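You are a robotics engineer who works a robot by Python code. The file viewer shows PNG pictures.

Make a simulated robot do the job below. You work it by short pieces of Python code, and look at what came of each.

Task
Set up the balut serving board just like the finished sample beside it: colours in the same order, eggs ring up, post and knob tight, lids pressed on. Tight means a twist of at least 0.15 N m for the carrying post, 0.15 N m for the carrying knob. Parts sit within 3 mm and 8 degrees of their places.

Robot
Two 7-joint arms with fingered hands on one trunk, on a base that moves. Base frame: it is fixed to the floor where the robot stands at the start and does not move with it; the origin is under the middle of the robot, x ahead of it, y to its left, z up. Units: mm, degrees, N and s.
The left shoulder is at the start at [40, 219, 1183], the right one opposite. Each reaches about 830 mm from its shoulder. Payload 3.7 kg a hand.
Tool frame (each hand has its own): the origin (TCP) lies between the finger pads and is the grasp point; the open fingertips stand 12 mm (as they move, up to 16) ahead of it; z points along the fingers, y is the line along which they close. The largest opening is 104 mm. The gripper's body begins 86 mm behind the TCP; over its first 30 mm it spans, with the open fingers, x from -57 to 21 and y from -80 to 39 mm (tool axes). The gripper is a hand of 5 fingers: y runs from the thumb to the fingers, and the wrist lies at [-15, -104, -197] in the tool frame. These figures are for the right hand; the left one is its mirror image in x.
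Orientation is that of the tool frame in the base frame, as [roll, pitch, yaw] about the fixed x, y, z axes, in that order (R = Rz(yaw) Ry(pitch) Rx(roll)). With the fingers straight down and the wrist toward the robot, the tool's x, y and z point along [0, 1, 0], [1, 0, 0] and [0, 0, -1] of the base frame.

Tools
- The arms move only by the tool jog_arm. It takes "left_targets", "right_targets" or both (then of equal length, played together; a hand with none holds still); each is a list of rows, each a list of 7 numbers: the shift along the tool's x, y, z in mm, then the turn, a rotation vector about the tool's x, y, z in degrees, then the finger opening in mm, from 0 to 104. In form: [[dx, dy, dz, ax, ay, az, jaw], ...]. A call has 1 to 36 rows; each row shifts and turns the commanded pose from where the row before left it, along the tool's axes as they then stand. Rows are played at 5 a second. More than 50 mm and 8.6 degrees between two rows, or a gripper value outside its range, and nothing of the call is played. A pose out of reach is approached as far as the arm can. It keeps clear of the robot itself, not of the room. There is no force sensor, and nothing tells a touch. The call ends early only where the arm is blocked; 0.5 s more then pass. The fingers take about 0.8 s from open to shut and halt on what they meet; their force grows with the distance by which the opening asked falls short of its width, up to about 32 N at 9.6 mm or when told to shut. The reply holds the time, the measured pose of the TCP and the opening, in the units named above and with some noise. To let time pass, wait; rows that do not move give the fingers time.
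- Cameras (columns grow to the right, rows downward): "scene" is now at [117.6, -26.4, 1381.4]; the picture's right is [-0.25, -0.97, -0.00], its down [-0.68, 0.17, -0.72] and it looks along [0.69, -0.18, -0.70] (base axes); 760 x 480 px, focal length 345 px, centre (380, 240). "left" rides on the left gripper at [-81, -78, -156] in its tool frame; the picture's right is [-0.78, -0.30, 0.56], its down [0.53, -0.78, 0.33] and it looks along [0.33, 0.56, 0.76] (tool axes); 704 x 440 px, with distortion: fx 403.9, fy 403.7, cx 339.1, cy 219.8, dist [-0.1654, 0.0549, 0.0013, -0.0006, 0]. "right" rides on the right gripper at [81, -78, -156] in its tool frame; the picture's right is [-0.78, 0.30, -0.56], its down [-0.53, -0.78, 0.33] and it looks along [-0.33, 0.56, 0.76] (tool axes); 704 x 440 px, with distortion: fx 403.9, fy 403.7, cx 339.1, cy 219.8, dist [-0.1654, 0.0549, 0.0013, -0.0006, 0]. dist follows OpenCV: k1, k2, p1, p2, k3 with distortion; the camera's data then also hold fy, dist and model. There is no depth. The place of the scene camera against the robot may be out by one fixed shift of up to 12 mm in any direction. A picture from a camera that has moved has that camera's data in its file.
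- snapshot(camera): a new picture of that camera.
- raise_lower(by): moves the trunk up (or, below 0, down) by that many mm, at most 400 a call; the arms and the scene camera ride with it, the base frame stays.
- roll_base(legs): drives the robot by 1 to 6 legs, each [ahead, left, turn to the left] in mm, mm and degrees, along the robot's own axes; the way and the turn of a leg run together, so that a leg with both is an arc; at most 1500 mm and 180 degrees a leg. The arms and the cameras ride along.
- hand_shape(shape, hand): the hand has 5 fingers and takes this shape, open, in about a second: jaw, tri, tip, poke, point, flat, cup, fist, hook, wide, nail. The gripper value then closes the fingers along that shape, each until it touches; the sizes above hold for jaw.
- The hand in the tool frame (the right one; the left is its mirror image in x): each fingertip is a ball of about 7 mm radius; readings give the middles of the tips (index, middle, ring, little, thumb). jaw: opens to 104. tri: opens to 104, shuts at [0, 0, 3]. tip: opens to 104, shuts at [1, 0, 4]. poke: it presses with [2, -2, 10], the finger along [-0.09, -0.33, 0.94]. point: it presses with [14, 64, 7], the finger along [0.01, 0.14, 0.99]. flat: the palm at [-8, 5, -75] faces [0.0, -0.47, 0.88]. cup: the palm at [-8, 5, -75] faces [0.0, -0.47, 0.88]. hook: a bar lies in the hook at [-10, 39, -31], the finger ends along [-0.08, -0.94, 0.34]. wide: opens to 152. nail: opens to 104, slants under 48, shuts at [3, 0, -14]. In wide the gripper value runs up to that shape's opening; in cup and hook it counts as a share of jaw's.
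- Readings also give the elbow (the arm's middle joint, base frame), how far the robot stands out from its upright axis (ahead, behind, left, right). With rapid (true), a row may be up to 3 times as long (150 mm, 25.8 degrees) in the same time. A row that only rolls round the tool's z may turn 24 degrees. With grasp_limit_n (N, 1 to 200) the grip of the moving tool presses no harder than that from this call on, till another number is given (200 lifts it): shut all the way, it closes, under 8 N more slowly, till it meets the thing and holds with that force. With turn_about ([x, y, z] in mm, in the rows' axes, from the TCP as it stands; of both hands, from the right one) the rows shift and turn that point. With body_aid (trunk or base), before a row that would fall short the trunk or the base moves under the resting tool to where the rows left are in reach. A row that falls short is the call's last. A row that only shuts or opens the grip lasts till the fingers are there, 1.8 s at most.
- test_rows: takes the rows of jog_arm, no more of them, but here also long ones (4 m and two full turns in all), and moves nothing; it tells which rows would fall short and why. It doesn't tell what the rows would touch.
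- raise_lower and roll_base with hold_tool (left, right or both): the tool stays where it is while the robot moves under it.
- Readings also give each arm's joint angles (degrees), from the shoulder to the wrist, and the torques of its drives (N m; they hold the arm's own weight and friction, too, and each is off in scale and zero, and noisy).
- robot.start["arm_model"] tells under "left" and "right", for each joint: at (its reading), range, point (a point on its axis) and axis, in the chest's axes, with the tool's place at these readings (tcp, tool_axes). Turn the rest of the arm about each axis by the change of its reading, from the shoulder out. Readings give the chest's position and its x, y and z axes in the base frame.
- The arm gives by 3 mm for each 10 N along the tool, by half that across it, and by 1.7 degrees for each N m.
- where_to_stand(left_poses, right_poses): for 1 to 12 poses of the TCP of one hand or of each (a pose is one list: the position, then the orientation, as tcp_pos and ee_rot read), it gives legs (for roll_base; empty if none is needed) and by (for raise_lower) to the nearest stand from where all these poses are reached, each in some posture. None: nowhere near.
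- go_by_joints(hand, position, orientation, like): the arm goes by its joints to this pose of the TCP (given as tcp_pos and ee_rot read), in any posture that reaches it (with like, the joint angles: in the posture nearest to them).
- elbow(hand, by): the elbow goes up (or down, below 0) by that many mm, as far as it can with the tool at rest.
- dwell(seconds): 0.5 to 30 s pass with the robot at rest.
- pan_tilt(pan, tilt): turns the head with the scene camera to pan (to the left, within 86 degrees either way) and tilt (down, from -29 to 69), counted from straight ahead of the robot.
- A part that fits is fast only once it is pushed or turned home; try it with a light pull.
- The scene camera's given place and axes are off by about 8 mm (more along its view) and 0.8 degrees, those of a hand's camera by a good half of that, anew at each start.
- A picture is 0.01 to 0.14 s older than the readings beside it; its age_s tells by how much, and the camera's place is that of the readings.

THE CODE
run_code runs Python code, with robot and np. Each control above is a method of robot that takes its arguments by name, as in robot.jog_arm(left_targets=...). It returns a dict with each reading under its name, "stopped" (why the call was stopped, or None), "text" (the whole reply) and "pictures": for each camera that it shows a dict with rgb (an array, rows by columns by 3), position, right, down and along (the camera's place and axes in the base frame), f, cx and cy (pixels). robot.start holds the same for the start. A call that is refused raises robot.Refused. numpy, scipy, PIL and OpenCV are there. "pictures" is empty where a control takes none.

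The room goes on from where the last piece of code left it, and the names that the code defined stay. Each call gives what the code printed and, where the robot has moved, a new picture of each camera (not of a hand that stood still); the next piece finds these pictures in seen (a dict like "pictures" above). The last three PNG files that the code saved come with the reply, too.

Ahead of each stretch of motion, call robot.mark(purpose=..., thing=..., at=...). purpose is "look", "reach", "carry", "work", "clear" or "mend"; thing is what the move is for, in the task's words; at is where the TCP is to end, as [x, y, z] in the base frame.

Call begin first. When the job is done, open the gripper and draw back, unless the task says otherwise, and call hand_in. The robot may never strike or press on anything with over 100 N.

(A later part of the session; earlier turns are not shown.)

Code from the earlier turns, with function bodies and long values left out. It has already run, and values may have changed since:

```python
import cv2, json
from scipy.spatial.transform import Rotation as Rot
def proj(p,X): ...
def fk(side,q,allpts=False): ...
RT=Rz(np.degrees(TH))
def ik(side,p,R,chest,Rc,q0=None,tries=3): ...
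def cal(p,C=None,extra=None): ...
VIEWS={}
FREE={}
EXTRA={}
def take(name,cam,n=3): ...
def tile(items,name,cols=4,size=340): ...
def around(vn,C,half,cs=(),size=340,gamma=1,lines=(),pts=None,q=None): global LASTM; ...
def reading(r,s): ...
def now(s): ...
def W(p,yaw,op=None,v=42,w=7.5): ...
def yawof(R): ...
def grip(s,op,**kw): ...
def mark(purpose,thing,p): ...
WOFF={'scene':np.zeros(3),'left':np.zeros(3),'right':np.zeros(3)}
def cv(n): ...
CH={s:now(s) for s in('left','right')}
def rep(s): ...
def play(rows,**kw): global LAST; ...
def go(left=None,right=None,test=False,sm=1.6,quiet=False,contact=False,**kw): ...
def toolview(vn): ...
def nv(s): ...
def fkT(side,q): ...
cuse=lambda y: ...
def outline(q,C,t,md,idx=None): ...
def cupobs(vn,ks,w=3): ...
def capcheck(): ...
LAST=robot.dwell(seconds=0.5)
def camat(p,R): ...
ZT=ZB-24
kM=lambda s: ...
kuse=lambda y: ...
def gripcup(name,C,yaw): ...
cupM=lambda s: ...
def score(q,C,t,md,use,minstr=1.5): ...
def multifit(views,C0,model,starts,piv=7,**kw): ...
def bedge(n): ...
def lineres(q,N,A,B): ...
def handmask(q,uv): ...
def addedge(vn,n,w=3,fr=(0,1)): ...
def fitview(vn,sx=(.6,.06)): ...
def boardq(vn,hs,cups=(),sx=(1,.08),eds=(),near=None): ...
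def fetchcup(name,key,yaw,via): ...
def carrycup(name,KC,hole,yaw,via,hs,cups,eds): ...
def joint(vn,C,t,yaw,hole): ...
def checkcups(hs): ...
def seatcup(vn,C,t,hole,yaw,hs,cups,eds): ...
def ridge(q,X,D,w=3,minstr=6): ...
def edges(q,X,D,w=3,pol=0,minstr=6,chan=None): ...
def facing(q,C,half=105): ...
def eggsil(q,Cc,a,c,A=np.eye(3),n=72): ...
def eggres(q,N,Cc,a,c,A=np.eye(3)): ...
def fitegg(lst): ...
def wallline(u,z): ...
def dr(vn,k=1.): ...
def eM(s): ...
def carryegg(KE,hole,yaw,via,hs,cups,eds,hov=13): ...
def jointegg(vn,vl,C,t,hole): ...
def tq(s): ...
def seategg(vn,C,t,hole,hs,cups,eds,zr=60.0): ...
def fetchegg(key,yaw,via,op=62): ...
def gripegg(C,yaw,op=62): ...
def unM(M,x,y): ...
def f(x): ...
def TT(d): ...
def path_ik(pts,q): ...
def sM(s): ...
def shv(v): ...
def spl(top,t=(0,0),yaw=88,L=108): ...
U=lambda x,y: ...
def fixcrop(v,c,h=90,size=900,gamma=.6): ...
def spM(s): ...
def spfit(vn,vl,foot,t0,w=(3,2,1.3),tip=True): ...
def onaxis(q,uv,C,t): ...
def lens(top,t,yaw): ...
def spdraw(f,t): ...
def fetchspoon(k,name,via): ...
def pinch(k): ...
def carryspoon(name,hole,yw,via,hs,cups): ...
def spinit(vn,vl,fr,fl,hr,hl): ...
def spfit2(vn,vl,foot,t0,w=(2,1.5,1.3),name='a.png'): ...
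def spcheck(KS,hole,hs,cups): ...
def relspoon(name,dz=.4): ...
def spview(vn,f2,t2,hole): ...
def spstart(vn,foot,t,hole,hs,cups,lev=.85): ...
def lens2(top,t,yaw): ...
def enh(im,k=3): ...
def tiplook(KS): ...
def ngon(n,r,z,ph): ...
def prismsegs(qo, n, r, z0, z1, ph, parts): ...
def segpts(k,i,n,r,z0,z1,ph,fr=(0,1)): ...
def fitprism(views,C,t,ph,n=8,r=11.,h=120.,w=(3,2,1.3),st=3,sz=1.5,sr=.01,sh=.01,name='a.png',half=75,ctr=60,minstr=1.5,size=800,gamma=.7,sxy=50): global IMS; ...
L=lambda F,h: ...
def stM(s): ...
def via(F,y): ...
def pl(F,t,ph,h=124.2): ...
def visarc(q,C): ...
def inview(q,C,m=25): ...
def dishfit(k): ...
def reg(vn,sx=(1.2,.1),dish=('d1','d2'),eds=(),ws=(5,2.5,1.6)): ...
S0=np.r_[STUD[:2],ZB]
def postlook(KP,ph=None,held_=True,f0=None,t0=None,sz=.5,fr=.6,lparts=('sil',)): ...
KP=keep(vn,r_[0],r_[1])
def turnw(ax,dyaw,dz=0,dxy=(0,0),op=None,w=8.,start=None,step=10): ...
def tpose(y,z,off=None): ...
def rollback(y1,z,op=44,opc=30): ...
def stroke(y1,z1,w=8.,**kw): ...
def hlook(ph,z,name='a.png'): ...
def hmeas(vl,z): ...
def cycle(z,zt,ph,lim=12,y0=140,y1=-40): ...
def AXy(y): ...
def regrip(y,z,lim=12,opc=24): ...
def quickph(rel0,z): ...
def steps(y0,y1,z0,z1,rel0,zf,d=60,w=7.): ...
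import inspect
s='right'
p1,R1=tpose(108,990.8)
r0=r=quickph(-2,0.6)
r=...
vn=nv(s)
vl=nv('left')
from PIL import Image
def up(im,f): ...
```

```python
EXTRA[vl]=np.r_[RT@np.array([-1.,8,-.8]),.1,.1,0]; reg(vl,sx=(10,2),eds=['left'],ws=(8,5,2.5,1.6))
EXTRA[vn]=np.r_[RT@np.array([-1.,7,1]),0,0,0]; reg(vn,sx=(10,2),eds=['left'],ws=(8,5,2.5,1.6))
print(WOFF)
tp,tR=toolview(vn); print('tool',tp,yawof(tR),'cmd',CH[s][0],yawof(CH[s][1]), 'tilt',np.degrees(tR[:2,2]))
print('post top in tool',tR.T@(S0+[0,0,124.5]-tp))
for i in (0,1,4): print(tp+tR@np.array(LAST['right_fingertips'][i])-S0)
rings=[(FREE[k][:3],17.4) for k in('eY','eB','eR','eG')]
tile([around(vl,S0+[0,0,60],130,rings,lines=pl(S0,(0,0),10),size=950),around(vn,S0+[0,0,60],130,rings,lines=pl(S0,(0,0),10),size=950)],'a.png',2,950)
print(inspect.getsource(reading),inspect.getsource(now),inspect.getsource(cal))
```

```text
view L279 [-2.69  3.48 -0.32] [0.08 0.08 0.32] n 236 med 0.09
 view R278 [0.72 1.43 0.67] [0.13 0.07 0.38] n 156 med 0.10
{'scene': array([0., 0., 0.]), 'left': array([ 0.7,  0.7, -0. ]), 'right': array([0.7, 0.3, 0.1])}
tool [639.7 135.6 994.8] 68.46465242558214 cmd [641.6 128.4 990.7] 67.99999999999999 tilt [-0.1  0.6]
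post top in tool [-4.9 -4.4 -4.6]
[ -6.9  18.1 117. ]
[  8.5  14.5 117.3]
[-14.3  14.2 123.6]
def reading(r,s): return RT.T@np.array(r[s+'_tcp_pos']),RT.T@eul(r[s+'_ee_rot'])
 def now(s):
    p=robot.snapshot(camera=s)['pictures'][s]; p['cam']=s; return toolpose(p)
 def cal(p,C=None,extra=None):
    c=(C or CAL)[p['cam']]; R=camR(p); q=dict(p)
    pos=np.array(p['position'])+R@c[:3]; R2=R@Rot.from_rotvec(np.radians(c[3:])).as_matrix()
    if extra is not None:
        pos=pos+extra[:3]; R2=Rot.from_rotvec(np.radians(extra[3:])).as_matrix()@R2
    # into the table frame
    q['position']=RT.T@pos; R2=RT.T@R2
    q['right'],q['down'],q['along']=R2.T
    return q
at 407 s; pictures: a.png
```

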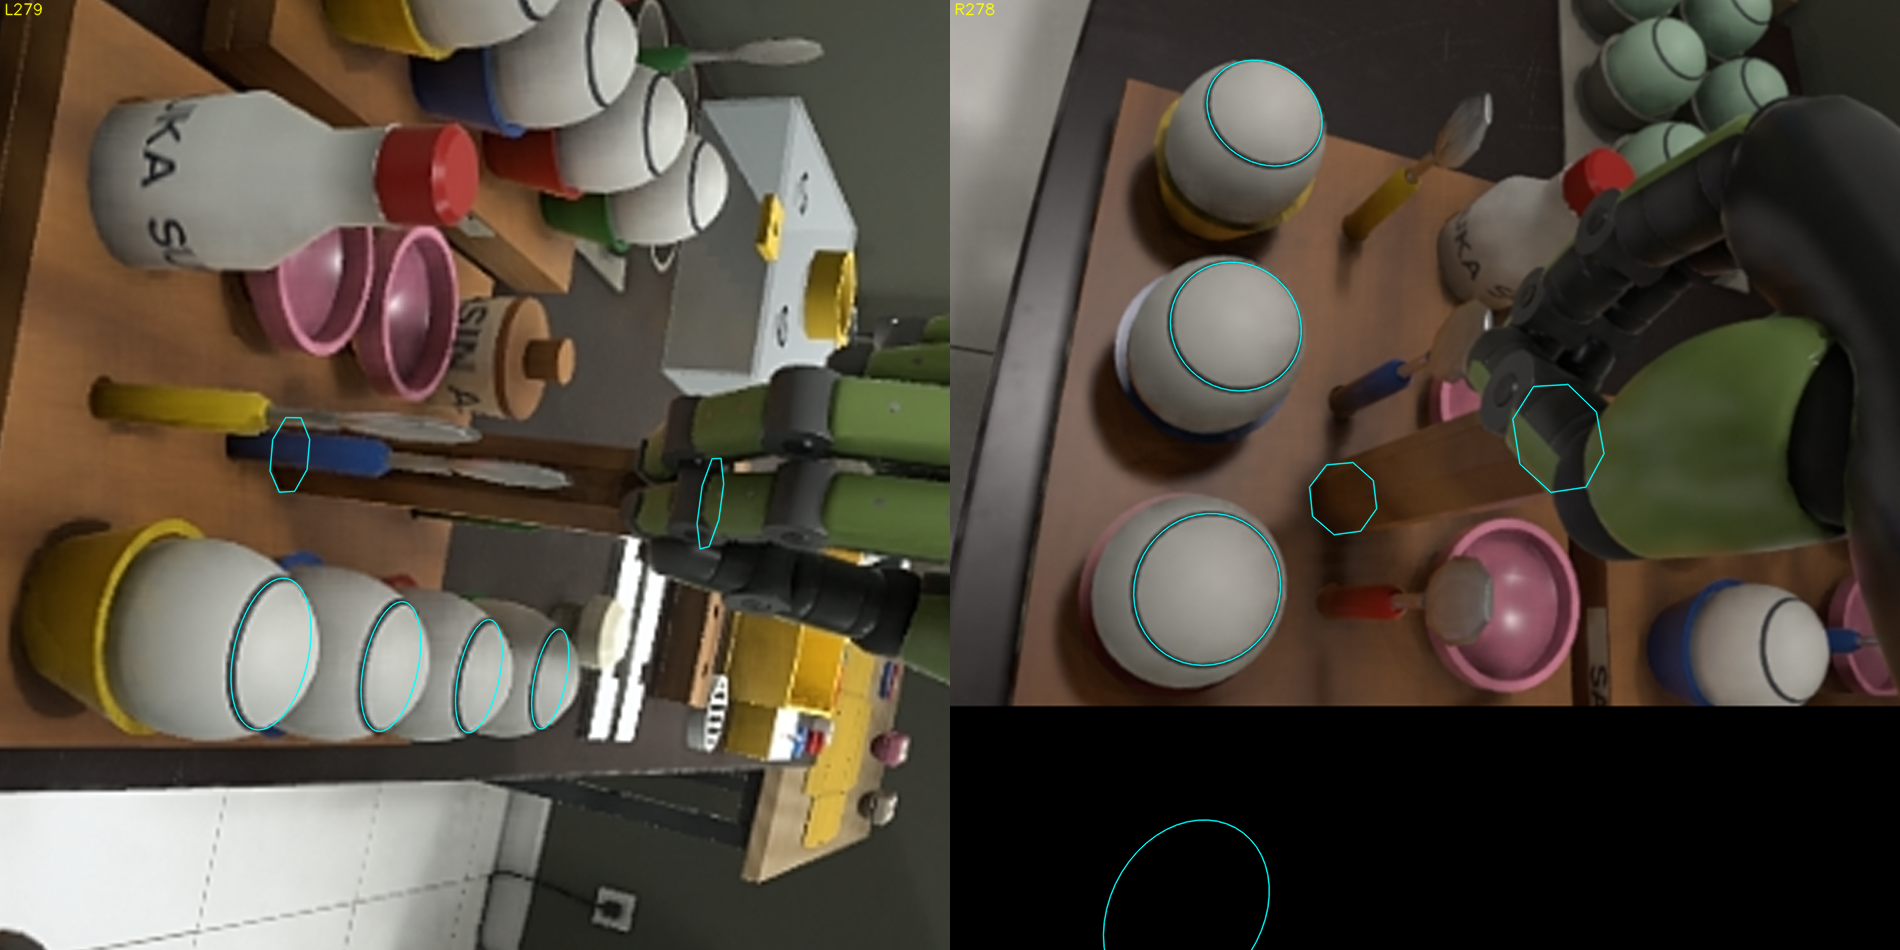

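```python
ks=[k for k in VIEWS if k.startswith('L')][-5:]; print(ks)
def shift(a,b,box):
    x0,y0,x1,y1=box; A=np.asarray(VIEWS[a]['rgb'],np.float32).mean(2); B=np.asarray(VIEWS[b]['rgb'],np.float32).mean(2)
    M=np.array([[1,0,x0],[0,1,y0]],np.float32)
    try: cc,M=cv2.findTransformECC(A[y0:y1,x0:x1].copy(),B,M,cv2.MOTION_TRANSLATION,(3,100,1e-5),None,3)
    except Exception as e: return None
    return np.round([M[0,2]-x0,M[1,2]-y0,cc],2).tolist()
boxes={'sample Y egg':(455,2,540,55),'sample G':(520,70,590,115),'bottle':(385,60,510,120),'Y egg':(370,190,465,260),'jar':(495,120,545,165),'fridge':(460,320,640,430),'rug':(250,390,400,435),'incub':(570,70,625,145)}
for k,b in boxes.items(): print(k,[shift(ks[0],x,b) for x in ks[1:]])
for k in ks: print(k,np.round(VIEWS[k]['position'],1),np.round(VIEWS[k]['along'],4))
print(reading(LAST,'right')[0],CH['right'][0],reading(LAST,'left')[0],CH['left'][0]); print(LAST['text'][:1800])
```

```text
['L271', 'L273', 'L275', 'L277', 'L279']
sample Y egg [[0.15, 0.43, 1.0], [0.25, 0.24, 1.0], [0.47, 0.93, 1.0], [0.47, 0.92, 1.0]]
sample G [[0.04, 0.37, 1.0], [0.16, 0.25, 1.0], [0.14, 0.65, 1.0], [0.14, 0.64, 1.0]]
bottle [[0.18, 0.48, 1.0], [0.26, 0.22, 1.0], [2.49, 0.28, 0.97], [2.49, 0.28, 0.97]]
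Y egg [[0.25, 0.45, 1.0], [0.27, 0.23, 1.0], [3.37, -1.52, 0.99], [3.39, -1.52, 0.99]]
jar [[0.03, 0.34, 0.99], [0.15, 0.27, 0.97], [1.26, 0.66, 0.94], [1.26, 0.65, 0.94]]
fridge [[-0.12, -0.01, 1.0], [-0.05, 0.13, 1.0], [-0.4, -0.06, 1.0], [-0.4, -0.06, 1.0]]
rug [[-0.11, 0.05, 1.0], [-0.06, 0.07, 1.0], [-0.22, 0.07, 1.0], [-0.24, 0.07, 1.0]]
incub [[-0.07, 0.26, 1.0], [0.08, 0.18, 1.0], [-0.17, 0.32, 0.98], [-0.17, 0.32, 0.98]]
L271 [ 691.   371.7 1085.8] [-0.2 -0.7 -0.7]
L273 [ 691.4  371.9 1085.5] [-0.2 -0.7 -0.7]
L275 [ 691.1  371.8 1085.6] [-0.2 -0.7 -0.7]
L277 [ 691.9  374.3 1085. ] [-0.2 -0.7 -0.7]
L279 [ 691.9  374.3 1085. ] [-0.2 -0.7 -0.7]
[640.4 132.8 994. ] [641.6 128.4 990.7] [562.1 358.3 961.4] [563.3 356.5 962.1]
time_s: 406.7
left_tcp_pos: [619.3, 246.6, 961.4]
left_ee_rot: [-95.8, 43.5, 148.8]
left_opening: 35.4
left_shape: tri
left_fingertips: [[-8.2, 23.7, 3.7], [7.8, 23.5, 4.3], [24.5, -7.6, -56.0], [35.7, -8.0, -62.2], [-0.6, -24.5, 3.1]]
left_joint angles: [56.6, 85.3, -81.3, 87.9, -25.1, 65.8, -158.1]
left_joint torques: [6.27, 7.2, 5.89, 1.01, 0.71, 0.04, -0.08]
left_elbow: [366.5, 495.4, 1167.9]
right_tcp_pos: [653.9, 10.5, 994.0]
right_ee_rot: [179.5, -0.3, 147.3]
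right_opening: 10.0
right_shape: tri
right_fingertips: [[8.1, 9.8, 3.1], [-7.5, 12.1, 2.7], [-26.0, -4.9, -64.7], [-37.4, -6.6, -70.3], [13.6, 3.6, -3.6]]
right_joint angles: [90.5, 15.1, -90.4, 94.9, 81.7, -52.8, 14.7]
right_joint torques: [16.26, 5.72, 4.69, -0.96, -0.36, -1.02, 0.02]
right_elbow: [485.5, -360.2, 1196.0]
right joints allow a turn about the tool's z of: [140.0, -100.0]
trunk travel left (down, up): [-424.0, 47.0]
robot x, y, heading: [189.7, -15.7, -11.0]
stands out: [517.0, 324.0, 602.0, 333.0]
chest position: [193.7, -11.0, 1189.1]
chest axes: [[0.9824, -0.1867, -0.0021], [0.1867, 0.9824, -0.0042], [0.0028, 0.0038, 1.0]]
head pan, tilt: [-14.2, 44.2]
at 407 s; pictures: none, as the robot has not moved
```

```python
mark('mend','carrying post',CH[s][0]+[-6,3,7])
play({s:[[1.5,0,-1,0,0,0,14],[3,0,-2.5,0,0,0,22],[2.5,0,-2.5,0,0,0,32],[0,0,-1,0,0,0,44],[0,0,0,0,0,0,44]]},grasp_limit_n=12); rep(s)
print(LAST['right_fingertips'],tq(s),LAST['chest position'])
vn=nv(s); take(vn,s,4); vl=nv('left'); take(vl,'left',4)
EXTRA[vl]=EXTRA['L279'].copy(); reg(vl,sx=(10,2),eds=['left'],ws=(8,5,2.5,1.6))
EXTRA[vn]=EXTRA['R278'].copy(); reg(vn,sx=(10,2),eds=['left'],ws=(8,5,2.5,1.6))
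tp,tR=toolview(vn); print('tool',tp,yawof(tR),'cmd',CH[s][0],yawof(CH[s][1]), 'tilt',np.degrees(tR[:2,2]))
r_=fitprism([(cv(vn),('top','sil','bot'),(0,.6)),(cv(vl),('sil',),(.02,.8))],S0+[0,0,.3],[0,0],88,r=11.5,h=124.2,st=3,sz=.5,sr=.02,sh=.02,half=72,ctr=62,name='a.png',w=(3,2,1.3),minstr=1,size=900,gamma=.6)
```

```text
right cmd [635.1 131.  997.7] yaw 68.0 | cam-cmd [-2.1 -0.5  1.2] read-cmd [-1.4 -1.4  0.9] rot [0.23, 0.22, 0.0] | open 44.0 q [91, 15, -90, 96, 82, -54, 16] elb [540.0, -262.0, 1196.0]
[[9.6, 28.7, 4.3], [-9.1, 28.9, 4.2], [-25.4, -7.0, -54.5], [-36.2, -7.7, -62.4], [0.3, -29.2, 3.6]] [15.95, 1.38, 6.04, 0.37, -0.08, 0.71, 0.17] [193.5, -13.3, 1189.1]
 view L281 [-2.57  4.04 -1.38] [ 0.08 -0.01  0.3 ] n 235 med 0.09
 view R280 [0.02 1.79 0.8 ] [-0.02  0.03  0.39] n 148 med 0.10
tool [633.2 133.4 999.7] 68.39078934905149 cmd [635.1 131.  997.7] 67.99999999999999 tilt [-0.3  0.2]
 foot [642.37 129.13 875.9 ] lean [0.32 0.25] ph 93.5 r 11.51 h 124.2 sd [0.14 0.11 0.23 0.1  0.08 1.19 0.02 0.02] n 133 med 0.20
at 409 s; pictures: scene, right, a.png
```

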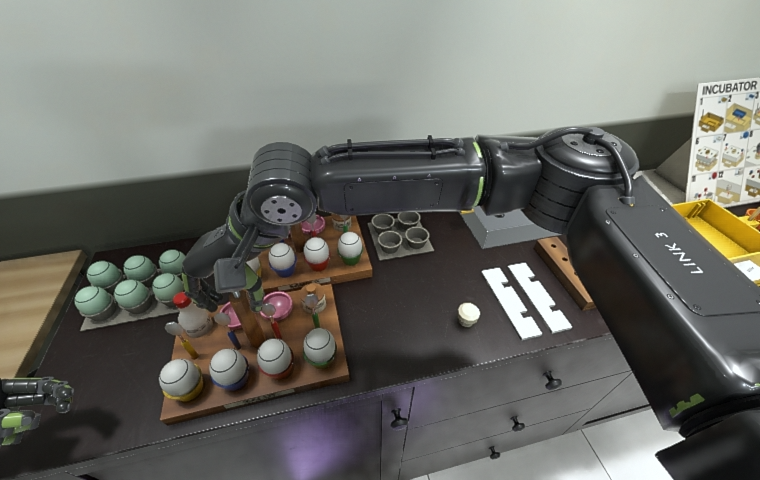

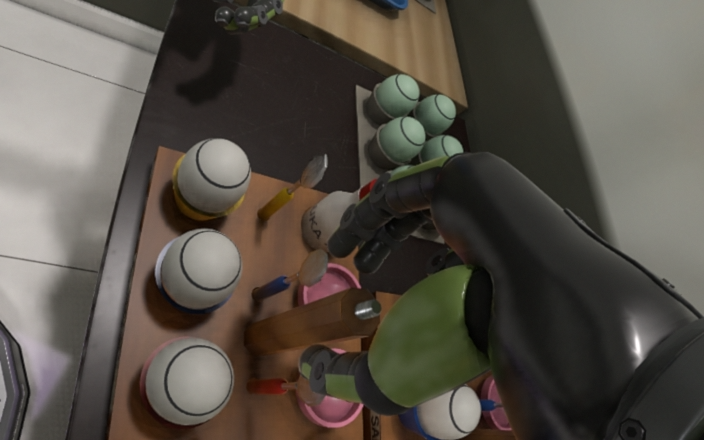

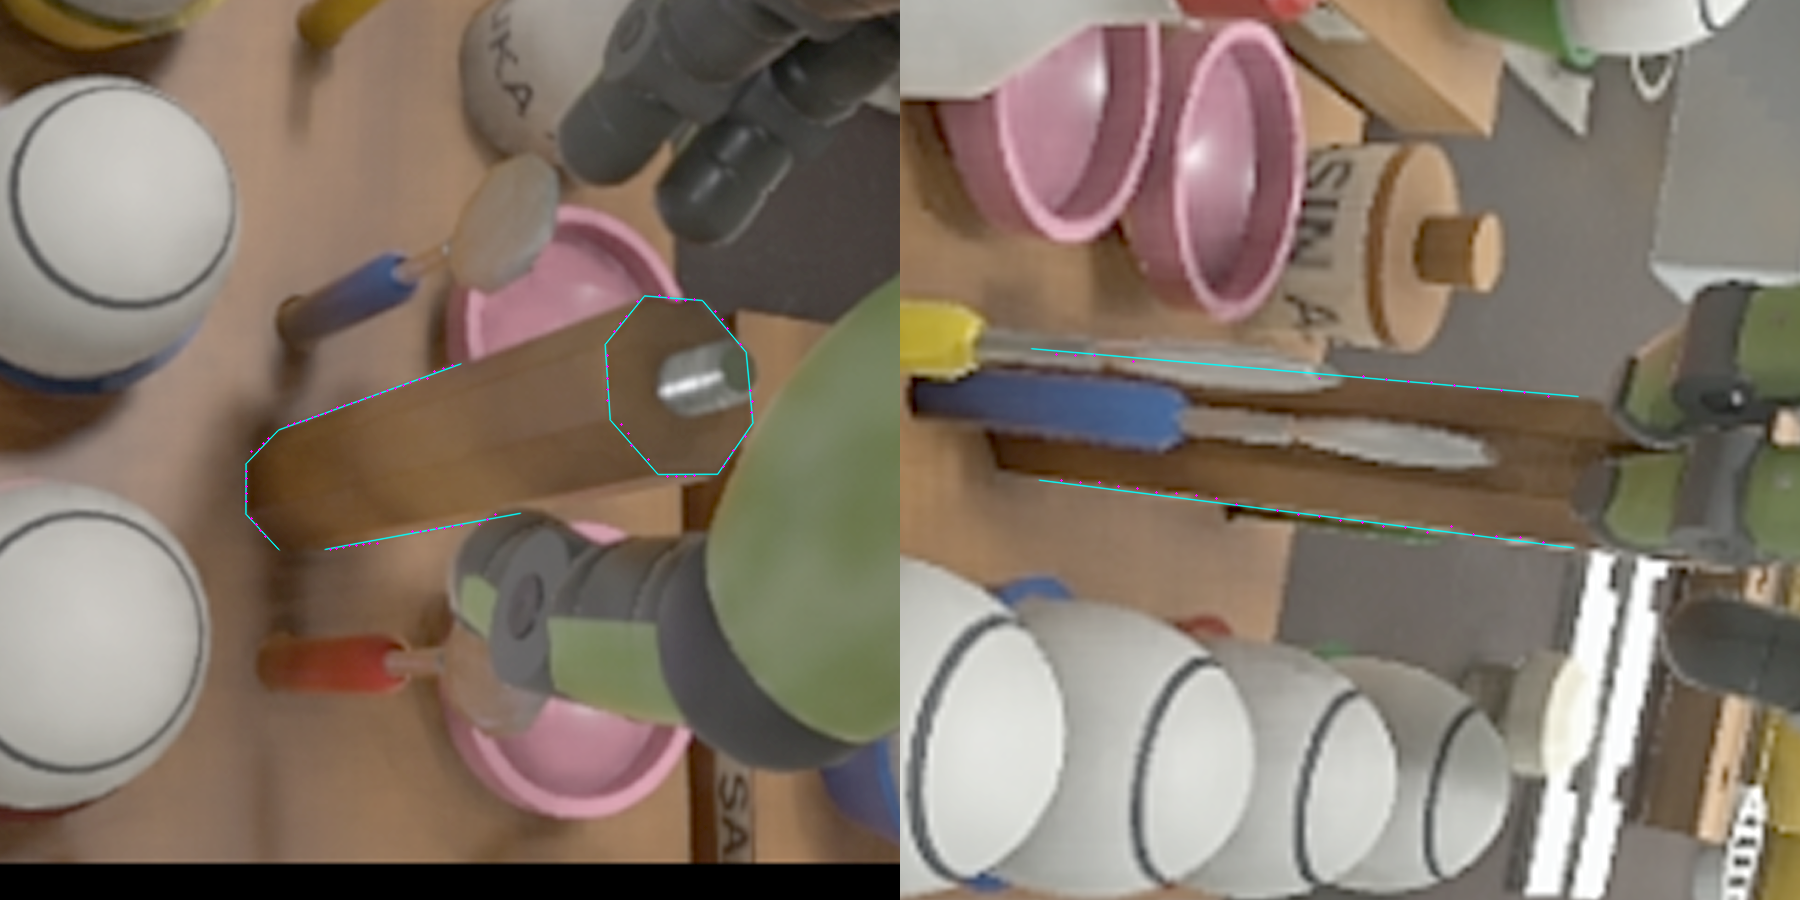

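```python
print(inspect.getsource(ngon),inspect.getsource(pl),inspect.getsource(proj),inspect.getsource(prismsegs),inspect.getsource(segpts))
from scipy.ndimage import map_coordinates
def unwrap(v,ph,foot,res=5):
    q=cv(v); im=np.asarray(q['rgb'],float); out=[]
    w=2*11.5*np.tan(np.pi/8)
    for i in range(8):
        a=np.radians(ph+45*i); n=np.array([np.cos(a),np.sin(a),0]); t=np.array([-n[1],n[0],0])
        ss=np.linspace(-w/2,w/2,int(w*res)); zz=np.linspace(124,0,124*res)
        X=foot+n*11.5+ss[None,:,None]*t+zz[:,None,None]*np.array([0,0,1.])
        d=q['position']-(foot+n*11.5+[0,0,60]); d[2]=0
        if d@n/np.linalg.norm(d)<.15: out.append(np.zeros((len(zz),len(ss),3))); continue
        uv=proj(q,X.reshape(-1,3)); T=np.stack([map_coordinates(im[...,c],[uv[:,1],uv[:,0]],order=3,mode='nearest') for c in range(3)],-1).reshape(len(zz),len(ss),3)
        g=T[...,0]; m=np.median(g[100:500]); T=np.clip((g/m-1)*500+128,0,255)[...,None].repeat(3,2); T[:,0]=(255,0,0); out.append(T)
    return np.concatenate(out,1).astype(np.uint8)
rows=[unwrap(v,ph,S0+[0,0,.6]) for v,ph in(('R270',106.5),('R272',107.4),('R274',89.7),('R280',93.5))]
rows2=[unwrap(v,ph,S0+[0,0,.6]) for v,ph in(('L271',106.5),('L273',107.4),('L275',89.7),('L281',93.5))]
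sep=np.full((620,20,3),(0,80,0),np.uint8)
Image.fromarray(np.concatenate([np.concatenate(sum([[r,sep] for r in rr],[]),1) for rr in(rows,rows2)],0)).save('a.png')
```

```text
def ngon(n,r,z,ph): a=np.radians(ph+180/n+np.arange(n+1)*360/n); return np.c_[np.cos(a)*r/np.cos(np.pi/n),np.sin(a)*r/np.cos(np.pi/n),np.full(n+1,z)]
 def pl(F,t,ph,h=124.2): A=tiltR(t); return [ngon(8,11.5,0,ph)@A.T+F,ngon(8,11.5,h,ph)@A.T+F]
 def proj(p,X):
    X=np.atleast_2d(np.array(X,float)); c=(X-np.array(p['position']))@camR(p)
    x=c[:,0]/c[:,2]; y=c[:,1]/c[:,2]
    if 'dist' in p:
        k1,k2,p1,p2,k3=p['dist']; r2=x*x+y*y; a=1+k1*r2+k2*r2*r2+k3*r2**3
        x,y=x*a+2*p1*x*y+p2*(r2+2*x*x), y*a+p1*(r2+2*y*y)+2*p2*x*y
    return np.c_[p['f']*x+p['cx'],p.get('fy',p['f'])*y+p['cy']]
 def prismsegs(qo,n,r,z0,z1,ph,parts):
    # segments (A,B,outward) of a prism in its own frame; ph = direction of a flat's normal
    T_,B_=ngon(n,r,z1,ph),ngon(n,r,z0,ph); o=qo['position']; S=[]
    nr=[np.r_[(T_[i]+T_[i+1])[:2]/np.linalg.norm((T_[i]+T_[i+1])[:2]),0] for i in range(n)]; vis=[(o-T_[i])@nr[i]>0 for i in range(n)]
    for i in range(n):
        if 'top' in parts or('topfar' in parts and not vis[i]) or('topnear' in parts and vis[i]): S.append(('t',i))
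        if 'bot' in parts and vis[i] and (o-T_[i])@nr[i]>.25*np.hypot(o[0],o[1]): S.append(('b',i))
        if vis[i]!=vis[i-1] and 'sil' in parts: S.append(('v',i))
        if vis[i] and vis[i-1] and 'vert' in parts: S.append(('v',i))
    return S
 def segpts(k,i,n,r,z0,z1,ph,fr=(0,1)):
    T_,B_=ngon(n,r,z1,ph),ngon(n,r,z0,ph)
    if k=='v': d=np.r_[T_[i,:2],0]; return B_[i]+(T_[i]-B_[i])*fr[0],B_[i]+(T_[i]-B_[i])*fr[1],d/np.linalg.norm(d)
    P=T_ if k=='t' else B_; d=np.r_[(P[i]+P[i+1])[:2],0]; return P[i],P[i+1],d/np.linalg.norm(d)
at 409 s; pictures: a.png
```

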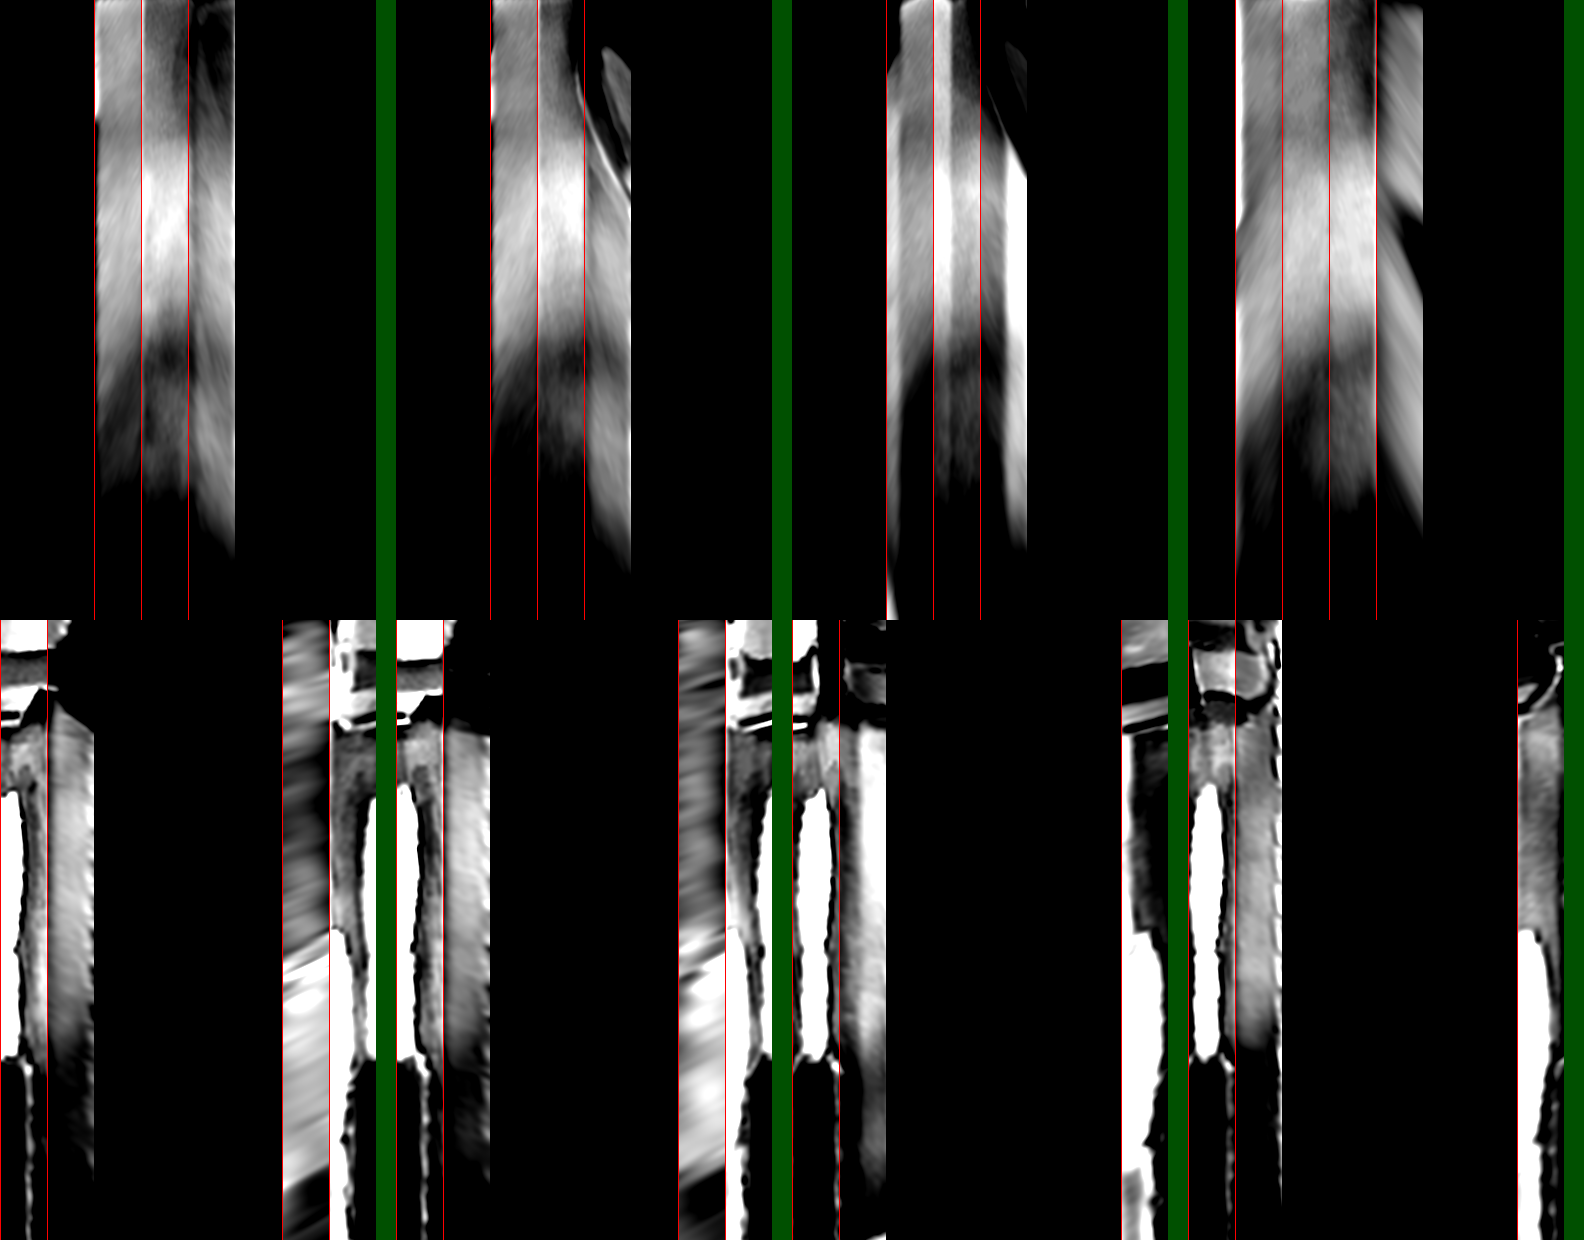

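```python
def phscan(v,foot,n=8,r=11.5,zr=(45,100),ztop=124.2):
    q=cv(v); g=np.log(np.asarray(q['rgb'],float).sum(2)+10); from scipy.ndimage import gaussian_filter; g=gaussian_filter(g,.6)
    def samp(X): uv=proj(q,X.reshape(-1,3)); return map_coordinates(g,[uv[:,1],uv[:,0]],order=1,mode='nearest').reshape(X.shape[:-1])
    phs=np.arange(0,360/n,.5); sc=[]
    for ph in phs:
        P=ngon(n,r,0,ph); tot=0
        for i in range(n):
            c=foot+P[i]; d=q['position']-c; d[2]=0; d/=np.linalg.norm(d); rad=P[i]/np.linalg.norm(P[i])
            if d@rad>.72:
                t=np.array([-d[1],d[0],0]); Z=np.linspace(*zr,40)[:,None]*np.array([0,0,1.])
                tot+=abs(np.median(samp(c+Z+t*.6)-samp(c+Z-t*.6)))
        sc.append(tot)
    sc=np.array(sc); return phs[sc.argmax()],sc.max()
ks=[k for k in VIEWS if k.startswith('R') and k[1:].isdigit() and int(k[1:])>=244]
ims=[]
for k in ks:
    y=yawof(toolview(k)[1]); p,c=phscan(k,S0+[0,0,.5]); print(k,'yaw %.1f ph %.1f rel %.1f sc %.2f'%(y,p,(p-y+15)%45-15,c))
    ims.append(around(k,S0+[0,0,110],32,lines=[pl(S0+[0,0,.5],(0,0),p)[1]],size=330,gamma=.55))
tile(ims[-18:],'a.png',6,330)
```

```text
R244 yaw 140.2 ph 14.5 rel 9.3 sc 0.50
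R246 yaw 80.2 ph 3.0 rel 12.8 sc 0.14
R249 yaw 80.2 ph 2.0 rel 11.8 sc 0.14
R251 yaw 80.2 ph 4.0 rel 13.8 sc 0.14
R253 yaw 80.1 ph 43.5 rel 8.4 sc 0.11
R255 yaw 60.5 ph 29.0 rel 13.5 sc 0.12
R257 yaw 35.2 ph 3.5 rel 13.3 sc 0.12
R259 yaw 10.7 ph 23.5 rel 12.8 sc 0.19
R261 yaw -14.4 ph 44.5 rel 13.9 sc 0.20
R263 yaw -29.5 ph 25.0 rel 9.5 sc 0.24
R265 yaw -29.5 ph 25.0 rel 9.5 sc 0.23
R267 yaw -41.6 ph 17.0 rel 13.6 sc 0.19
R270 yaw 108.2 ph 17.5 rel -0.7 sc 0.18
R272 yaw 108.1 ph 18.0 rel -0.1 sc 0.20
R274 yaw 89.0 ph 13.0 rel 14.0 sc 0.16
R276 yaw 68.4 ph 2.5 rel 24.1 sc 0.07
R278 yaw 68.5 ph 1.5 rel 23.0 sc 0.08
R280 yaw 68.4 ph 7.5 rel 29.1 sc 0.06
at 409 s; pictures: a.png
```

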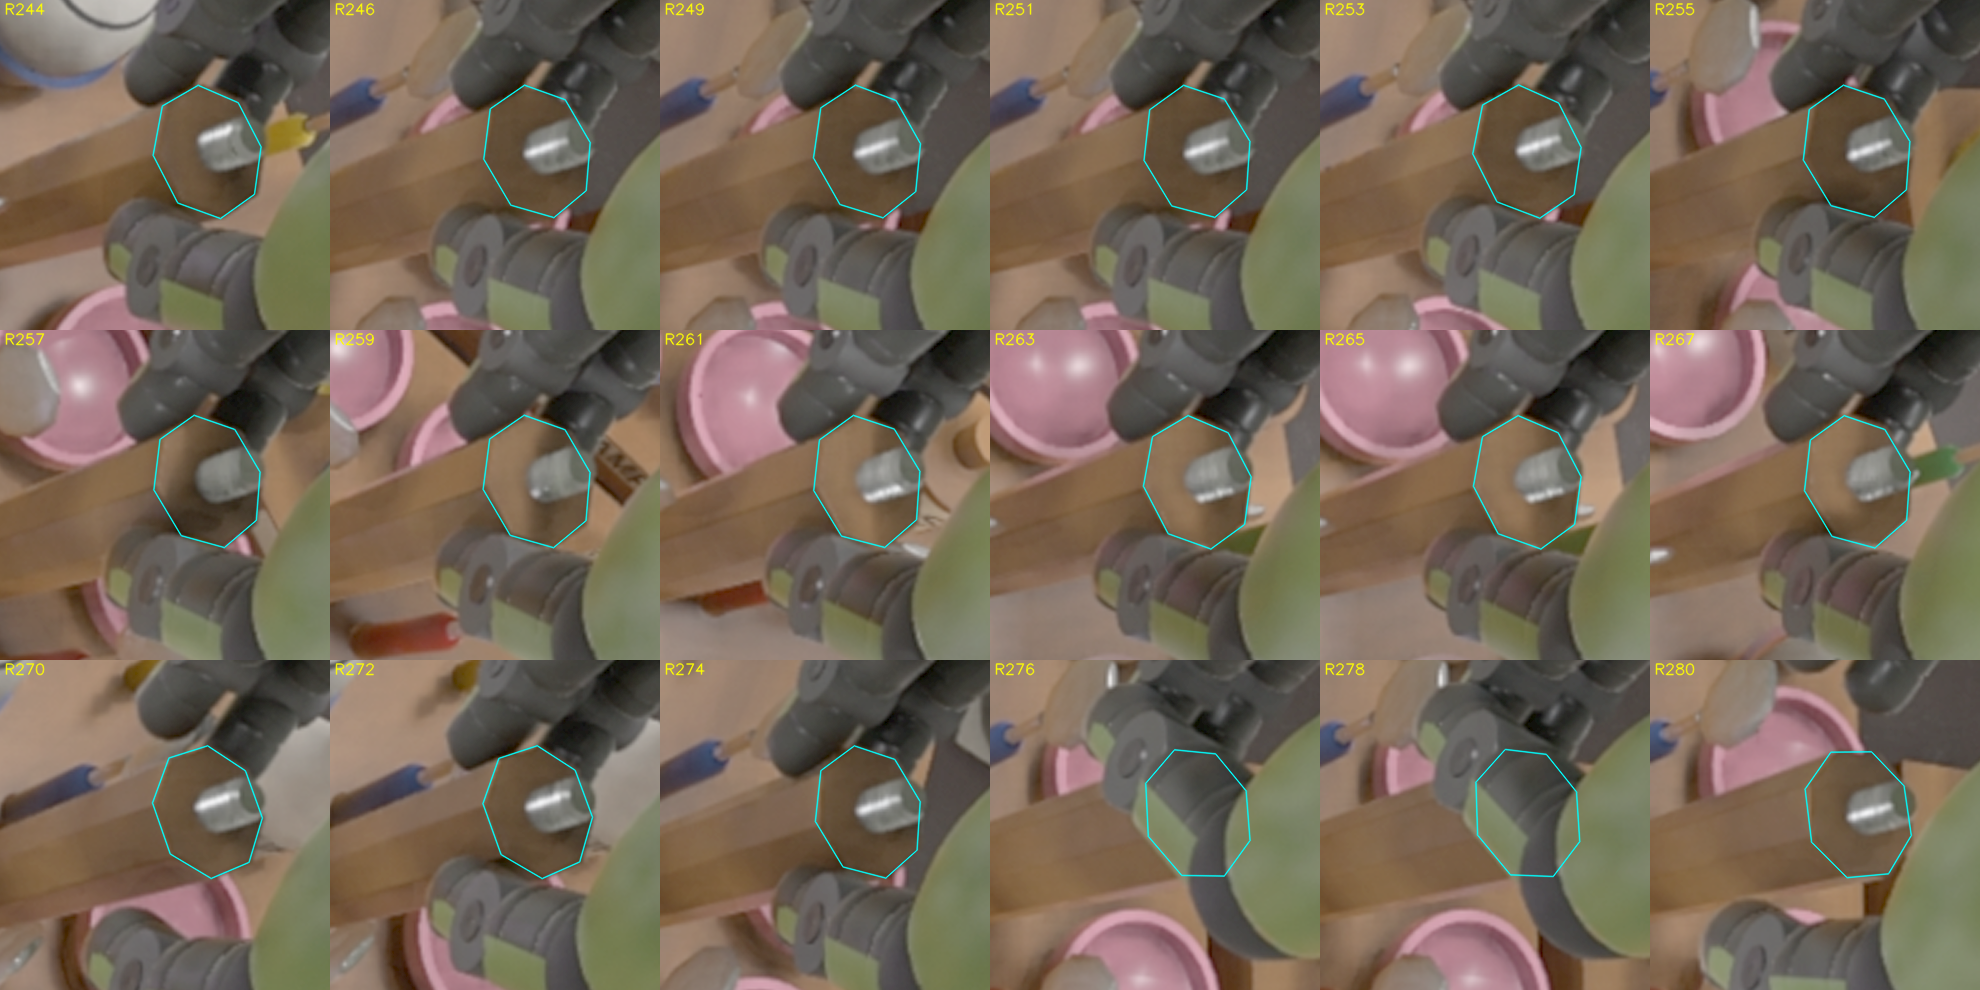

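```python
am=robot.start['arm_model']['right']; print(am)
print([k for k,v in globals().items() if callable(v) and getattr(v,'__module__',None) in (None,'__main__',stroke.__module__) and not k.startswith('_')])
r=robot.snapshot(camera='right'); print(r.keys()); print(r['text'][:600])
```

```text
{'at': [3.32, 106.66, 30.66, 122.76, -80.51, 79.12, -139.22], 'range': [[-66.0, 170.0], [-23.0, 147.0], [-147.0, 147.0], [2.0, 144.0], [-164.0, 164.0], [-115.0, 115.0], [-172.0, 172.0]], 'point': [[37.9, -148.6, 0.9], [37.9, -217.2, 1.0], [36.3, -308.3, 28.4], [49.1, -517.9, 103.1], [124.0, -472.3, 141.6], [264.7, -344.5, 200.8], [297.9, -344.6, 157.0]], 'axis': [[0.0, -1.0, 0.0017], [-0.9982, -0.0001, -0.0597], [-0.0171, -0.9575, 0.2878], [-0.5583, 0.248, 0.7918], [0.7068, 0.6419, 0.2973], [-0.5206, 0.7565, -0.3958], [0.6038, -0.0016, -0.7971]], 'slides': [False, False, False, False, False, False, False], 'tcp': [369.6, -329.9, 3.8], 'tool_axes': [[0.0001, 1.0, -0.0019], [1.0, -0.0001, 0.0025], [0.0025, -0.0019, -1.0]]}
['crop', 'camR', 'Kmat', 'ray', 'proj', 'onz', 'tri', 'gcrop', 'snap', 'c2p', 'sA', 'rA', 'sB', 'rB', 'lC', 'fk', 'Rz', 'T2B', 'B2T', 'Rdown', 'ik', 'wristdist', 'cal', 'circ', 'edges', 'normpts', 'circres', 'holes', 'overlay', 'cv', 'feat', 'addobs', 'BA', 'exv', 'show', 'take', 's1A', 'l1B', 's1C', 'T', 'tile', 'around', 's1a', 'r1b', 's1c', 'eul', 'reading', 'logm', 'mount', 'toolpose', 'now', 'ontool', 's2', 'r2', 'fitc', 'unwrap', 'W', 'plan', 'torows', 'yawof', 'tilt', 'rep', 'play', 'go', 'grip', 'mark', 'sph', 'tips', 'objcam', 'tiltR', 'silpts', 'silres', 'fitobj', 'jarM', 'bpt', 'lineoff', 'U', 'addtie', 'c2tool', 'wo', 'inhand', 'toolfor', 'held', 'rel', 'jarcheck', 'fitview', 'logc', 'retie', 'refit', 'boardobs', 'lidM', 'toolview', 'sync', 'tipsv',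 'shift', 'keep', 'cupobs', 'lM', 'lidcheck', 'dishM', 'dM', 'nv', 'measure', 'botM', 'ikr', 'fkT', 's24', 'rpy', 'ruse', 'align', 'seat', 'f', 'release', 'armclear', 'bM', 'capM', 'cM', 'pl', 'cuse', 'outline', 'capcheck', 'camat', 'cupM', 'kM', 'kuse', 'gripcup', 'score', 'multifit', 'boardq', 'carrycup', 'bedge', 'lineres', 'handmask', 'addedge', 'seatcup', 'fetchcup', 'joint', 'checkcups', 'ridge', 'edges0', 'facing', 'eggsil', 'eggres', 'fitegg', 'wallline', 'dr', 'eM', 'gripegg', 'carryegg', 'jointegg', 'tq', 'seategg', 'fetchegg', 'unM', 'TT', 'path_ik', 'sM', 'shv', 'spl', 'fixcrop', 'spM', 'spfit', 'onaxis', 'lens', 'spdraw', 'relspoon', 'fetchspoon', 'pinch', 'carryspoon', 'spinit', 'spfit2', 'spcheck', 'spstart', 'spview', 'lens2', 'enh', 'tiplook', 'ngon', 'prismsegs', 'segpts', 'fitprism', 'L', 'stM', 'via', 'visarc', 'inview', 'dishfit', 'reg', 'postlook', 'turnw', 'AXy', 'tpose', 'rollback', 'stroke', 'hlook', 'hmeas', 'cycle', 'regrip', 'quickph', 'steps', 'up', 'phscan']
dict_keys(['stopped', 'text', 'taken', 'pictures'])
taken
at 409 s; pictures: none, as the robot has not moved
```

```python
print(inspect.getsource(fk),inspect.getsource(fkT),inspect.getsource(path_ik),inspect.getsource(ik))
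def jac(q,side='right'):
    m=robot.start['arm_model'][side]; R=np.eye(3); t=np.zeros(3); ax=[]; pt=[]
    for i in range(7):
        a=R@np.array(m['axis'][i]); p=R@np.array(m['point'][i])+t; ax.append(a); pt.append(p)
        Q=Rot.from_rotvec(a*np.radians(q[i]-m['at'][i])).as_matrix(); R=Q@R; t=Q@(t-p)+p
    tcp=R@np.array(m['tcp'])+t; A=R@np.array(m['tool_axes']).T
    return np.array([np.r_[A.T@np.cross(a,(tcp-p)/1000),A.T@a] for a,p in zip(ax,pt)])
with np.printoptions(precision=3,suppress=True):
    J=jac(LAST['right_joint angles']); print(J)
    sd=np.array([.6,.6,.4,.3,.15,.15,.03])
    def wr(J,d,pri=(20,20,20,.1,.1,2)):
        A=np.r_[J/sd[:,None],np.diag(1/np.array(pri))]; x=np.linalg.lstsq(A,np.r_[np.array(d)/sd,np.zeros(6)],rcond=None)[0]; return x,np.sqrt(np.diag(np.linalg.inv(A.T@A)))
    print(wr(J,np.array([16.26,5.72,4.69,-0.96,-0.36,-1.02,0.02])-[15.95,1.38,6.04,0.37,-0.08,0.71,0.17]))
    print(wr(jac([88,12,-86,86,96,-62,-15]),np.array([17.89,1.68,6.21,-0.16,-0.35,1.11,0.33])-[16.7,1.4,5.7,0.1,0.1,0.76,0.25]))
```

```text
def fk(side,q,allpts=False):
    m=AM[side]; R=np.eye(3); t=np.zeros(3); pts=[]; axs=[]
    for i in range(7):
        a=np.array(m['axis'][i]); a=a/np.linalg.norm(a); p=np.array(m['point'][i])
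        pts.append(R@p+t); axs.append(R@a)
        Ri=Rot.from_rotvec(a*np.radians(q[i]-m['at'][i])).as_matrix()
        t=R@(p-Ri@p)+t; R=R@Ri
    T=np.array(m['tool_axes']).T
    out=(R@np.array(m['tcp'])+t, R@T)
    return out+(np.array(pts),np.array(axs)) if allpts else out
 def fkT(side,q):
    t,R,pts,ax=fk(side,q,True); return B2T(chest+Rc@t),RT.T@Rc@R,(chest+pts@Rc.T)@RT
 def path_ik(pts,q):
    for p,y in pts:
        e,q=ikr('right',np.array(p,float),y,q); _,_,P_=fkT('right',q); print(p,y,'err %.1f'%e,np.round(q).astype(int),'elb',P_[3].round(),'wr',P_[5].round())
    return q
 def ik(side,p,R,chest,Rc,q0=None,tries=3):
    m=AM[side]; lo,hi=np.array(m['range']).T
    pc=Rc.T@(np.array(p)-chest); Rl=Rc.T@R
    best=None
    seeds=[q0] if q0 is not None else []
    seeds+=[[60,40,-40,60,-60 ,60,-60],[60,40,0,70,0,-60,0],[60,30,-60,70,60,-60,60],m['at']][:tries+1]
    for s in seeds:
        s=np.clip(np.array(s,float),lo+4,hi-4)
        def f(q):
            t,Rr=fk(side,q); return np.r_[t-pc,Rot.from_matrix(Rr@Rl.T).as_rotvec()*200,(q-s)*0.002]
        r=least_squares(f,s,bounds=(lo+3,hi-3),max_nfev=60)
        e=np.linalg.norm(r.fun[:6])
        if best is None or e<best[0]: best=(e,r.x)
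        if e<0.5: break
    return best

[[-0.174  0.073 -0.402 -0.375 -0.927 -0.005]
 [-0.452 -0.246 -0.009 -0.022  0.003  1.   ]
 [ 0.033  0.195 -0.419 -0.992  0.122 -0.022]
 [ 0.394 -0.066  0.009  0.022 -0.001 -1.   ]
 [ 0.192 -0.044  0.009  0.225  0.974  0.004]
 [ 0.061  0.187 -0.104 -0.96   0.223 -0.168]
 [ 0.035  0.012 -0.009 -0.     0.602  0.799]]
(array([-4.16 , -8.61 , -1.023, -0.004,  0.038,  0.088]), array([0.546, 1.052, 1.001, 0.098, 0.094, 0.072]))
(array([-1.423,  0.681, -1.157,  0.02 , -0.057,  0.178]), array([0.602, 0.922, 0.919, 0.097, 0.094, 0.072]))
at 409 s; pictures: none, as the robot has not moved
```

```python
K0=np.array([607,-237.5,ZT])
cands=[]
for k,v in VIEWS.items():
    try:
        q=cv(k); c=(K0+[0,0,15]-q['position']); uv=proj(q,K0+[0,0,15])[0]; h,w=np.asarray(q['rgb']).shape[:2]
        if c@q['along']>50 and 20<uv[0]<w-20 and 20<uv[1]<h-20 and c@q['along']/np.linalg.norm(c)>.6: cands.append((np.linalg.norm(c),k))
    except Exception as e: pass
cands.sort(); print([(round(d),k) for d,k in cands[:16]])
tile([around(k,K0+[0,0,15],30,size=400,gamma=1.) for d,k in cands[:10]],'a.png',5,400)
SK=np.array([844,39,1012.]); c2=[]
for k,v in VIEWS.items():
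    try:
        q=cv(k); c=(SK-q['position']); uv=proj(q,SK)[0]; h,w=np.asarray(q['rgb']).shape[:2]
        if c@q['along']>50 and 30<uv[0]<w-30 and 30<uv[1]<h-30 and c@q['along']/np.linalg.norm(c)>.6: c2.append((np.linalg.norm(c),k))
    except Exception as e: pass
c2.sort(); print([(round(d),k) for d,k in c2[:16]])
tile([around(k,SK,30,size=400,gamma=1.) for d,k in c2[:10]],'b.png',5,400)
```

```text
[(268, 'R127'), (271, 'R210'), (274, 'R212'), (489, 'R1'), (489, 'R2'), (489, 'R3'), (547, 'R0'), (549, 'R261'), (559, 'R265'), (559, 'R263'), (561, 'R233'), (561, 'R237'), (563, 'R267'), (564, 'R225'), (645, 'S11'), (647, 'S6')]
[(255, 'L18'), (255, 'L19'), (256, 'L20'), (258, 'L17'), (262, 'L11'), (272, 'R104'), (274, 'R103'), (280, 'R9'), (317, 'R190'), (321, 'L1'), (322, 'L2'), (329, 'R206'), (329, 'R208'), (329, 'R196'), (329, 'R198'), (329, 'R204')]
at 409 s; pictures: a.png, b.png
```

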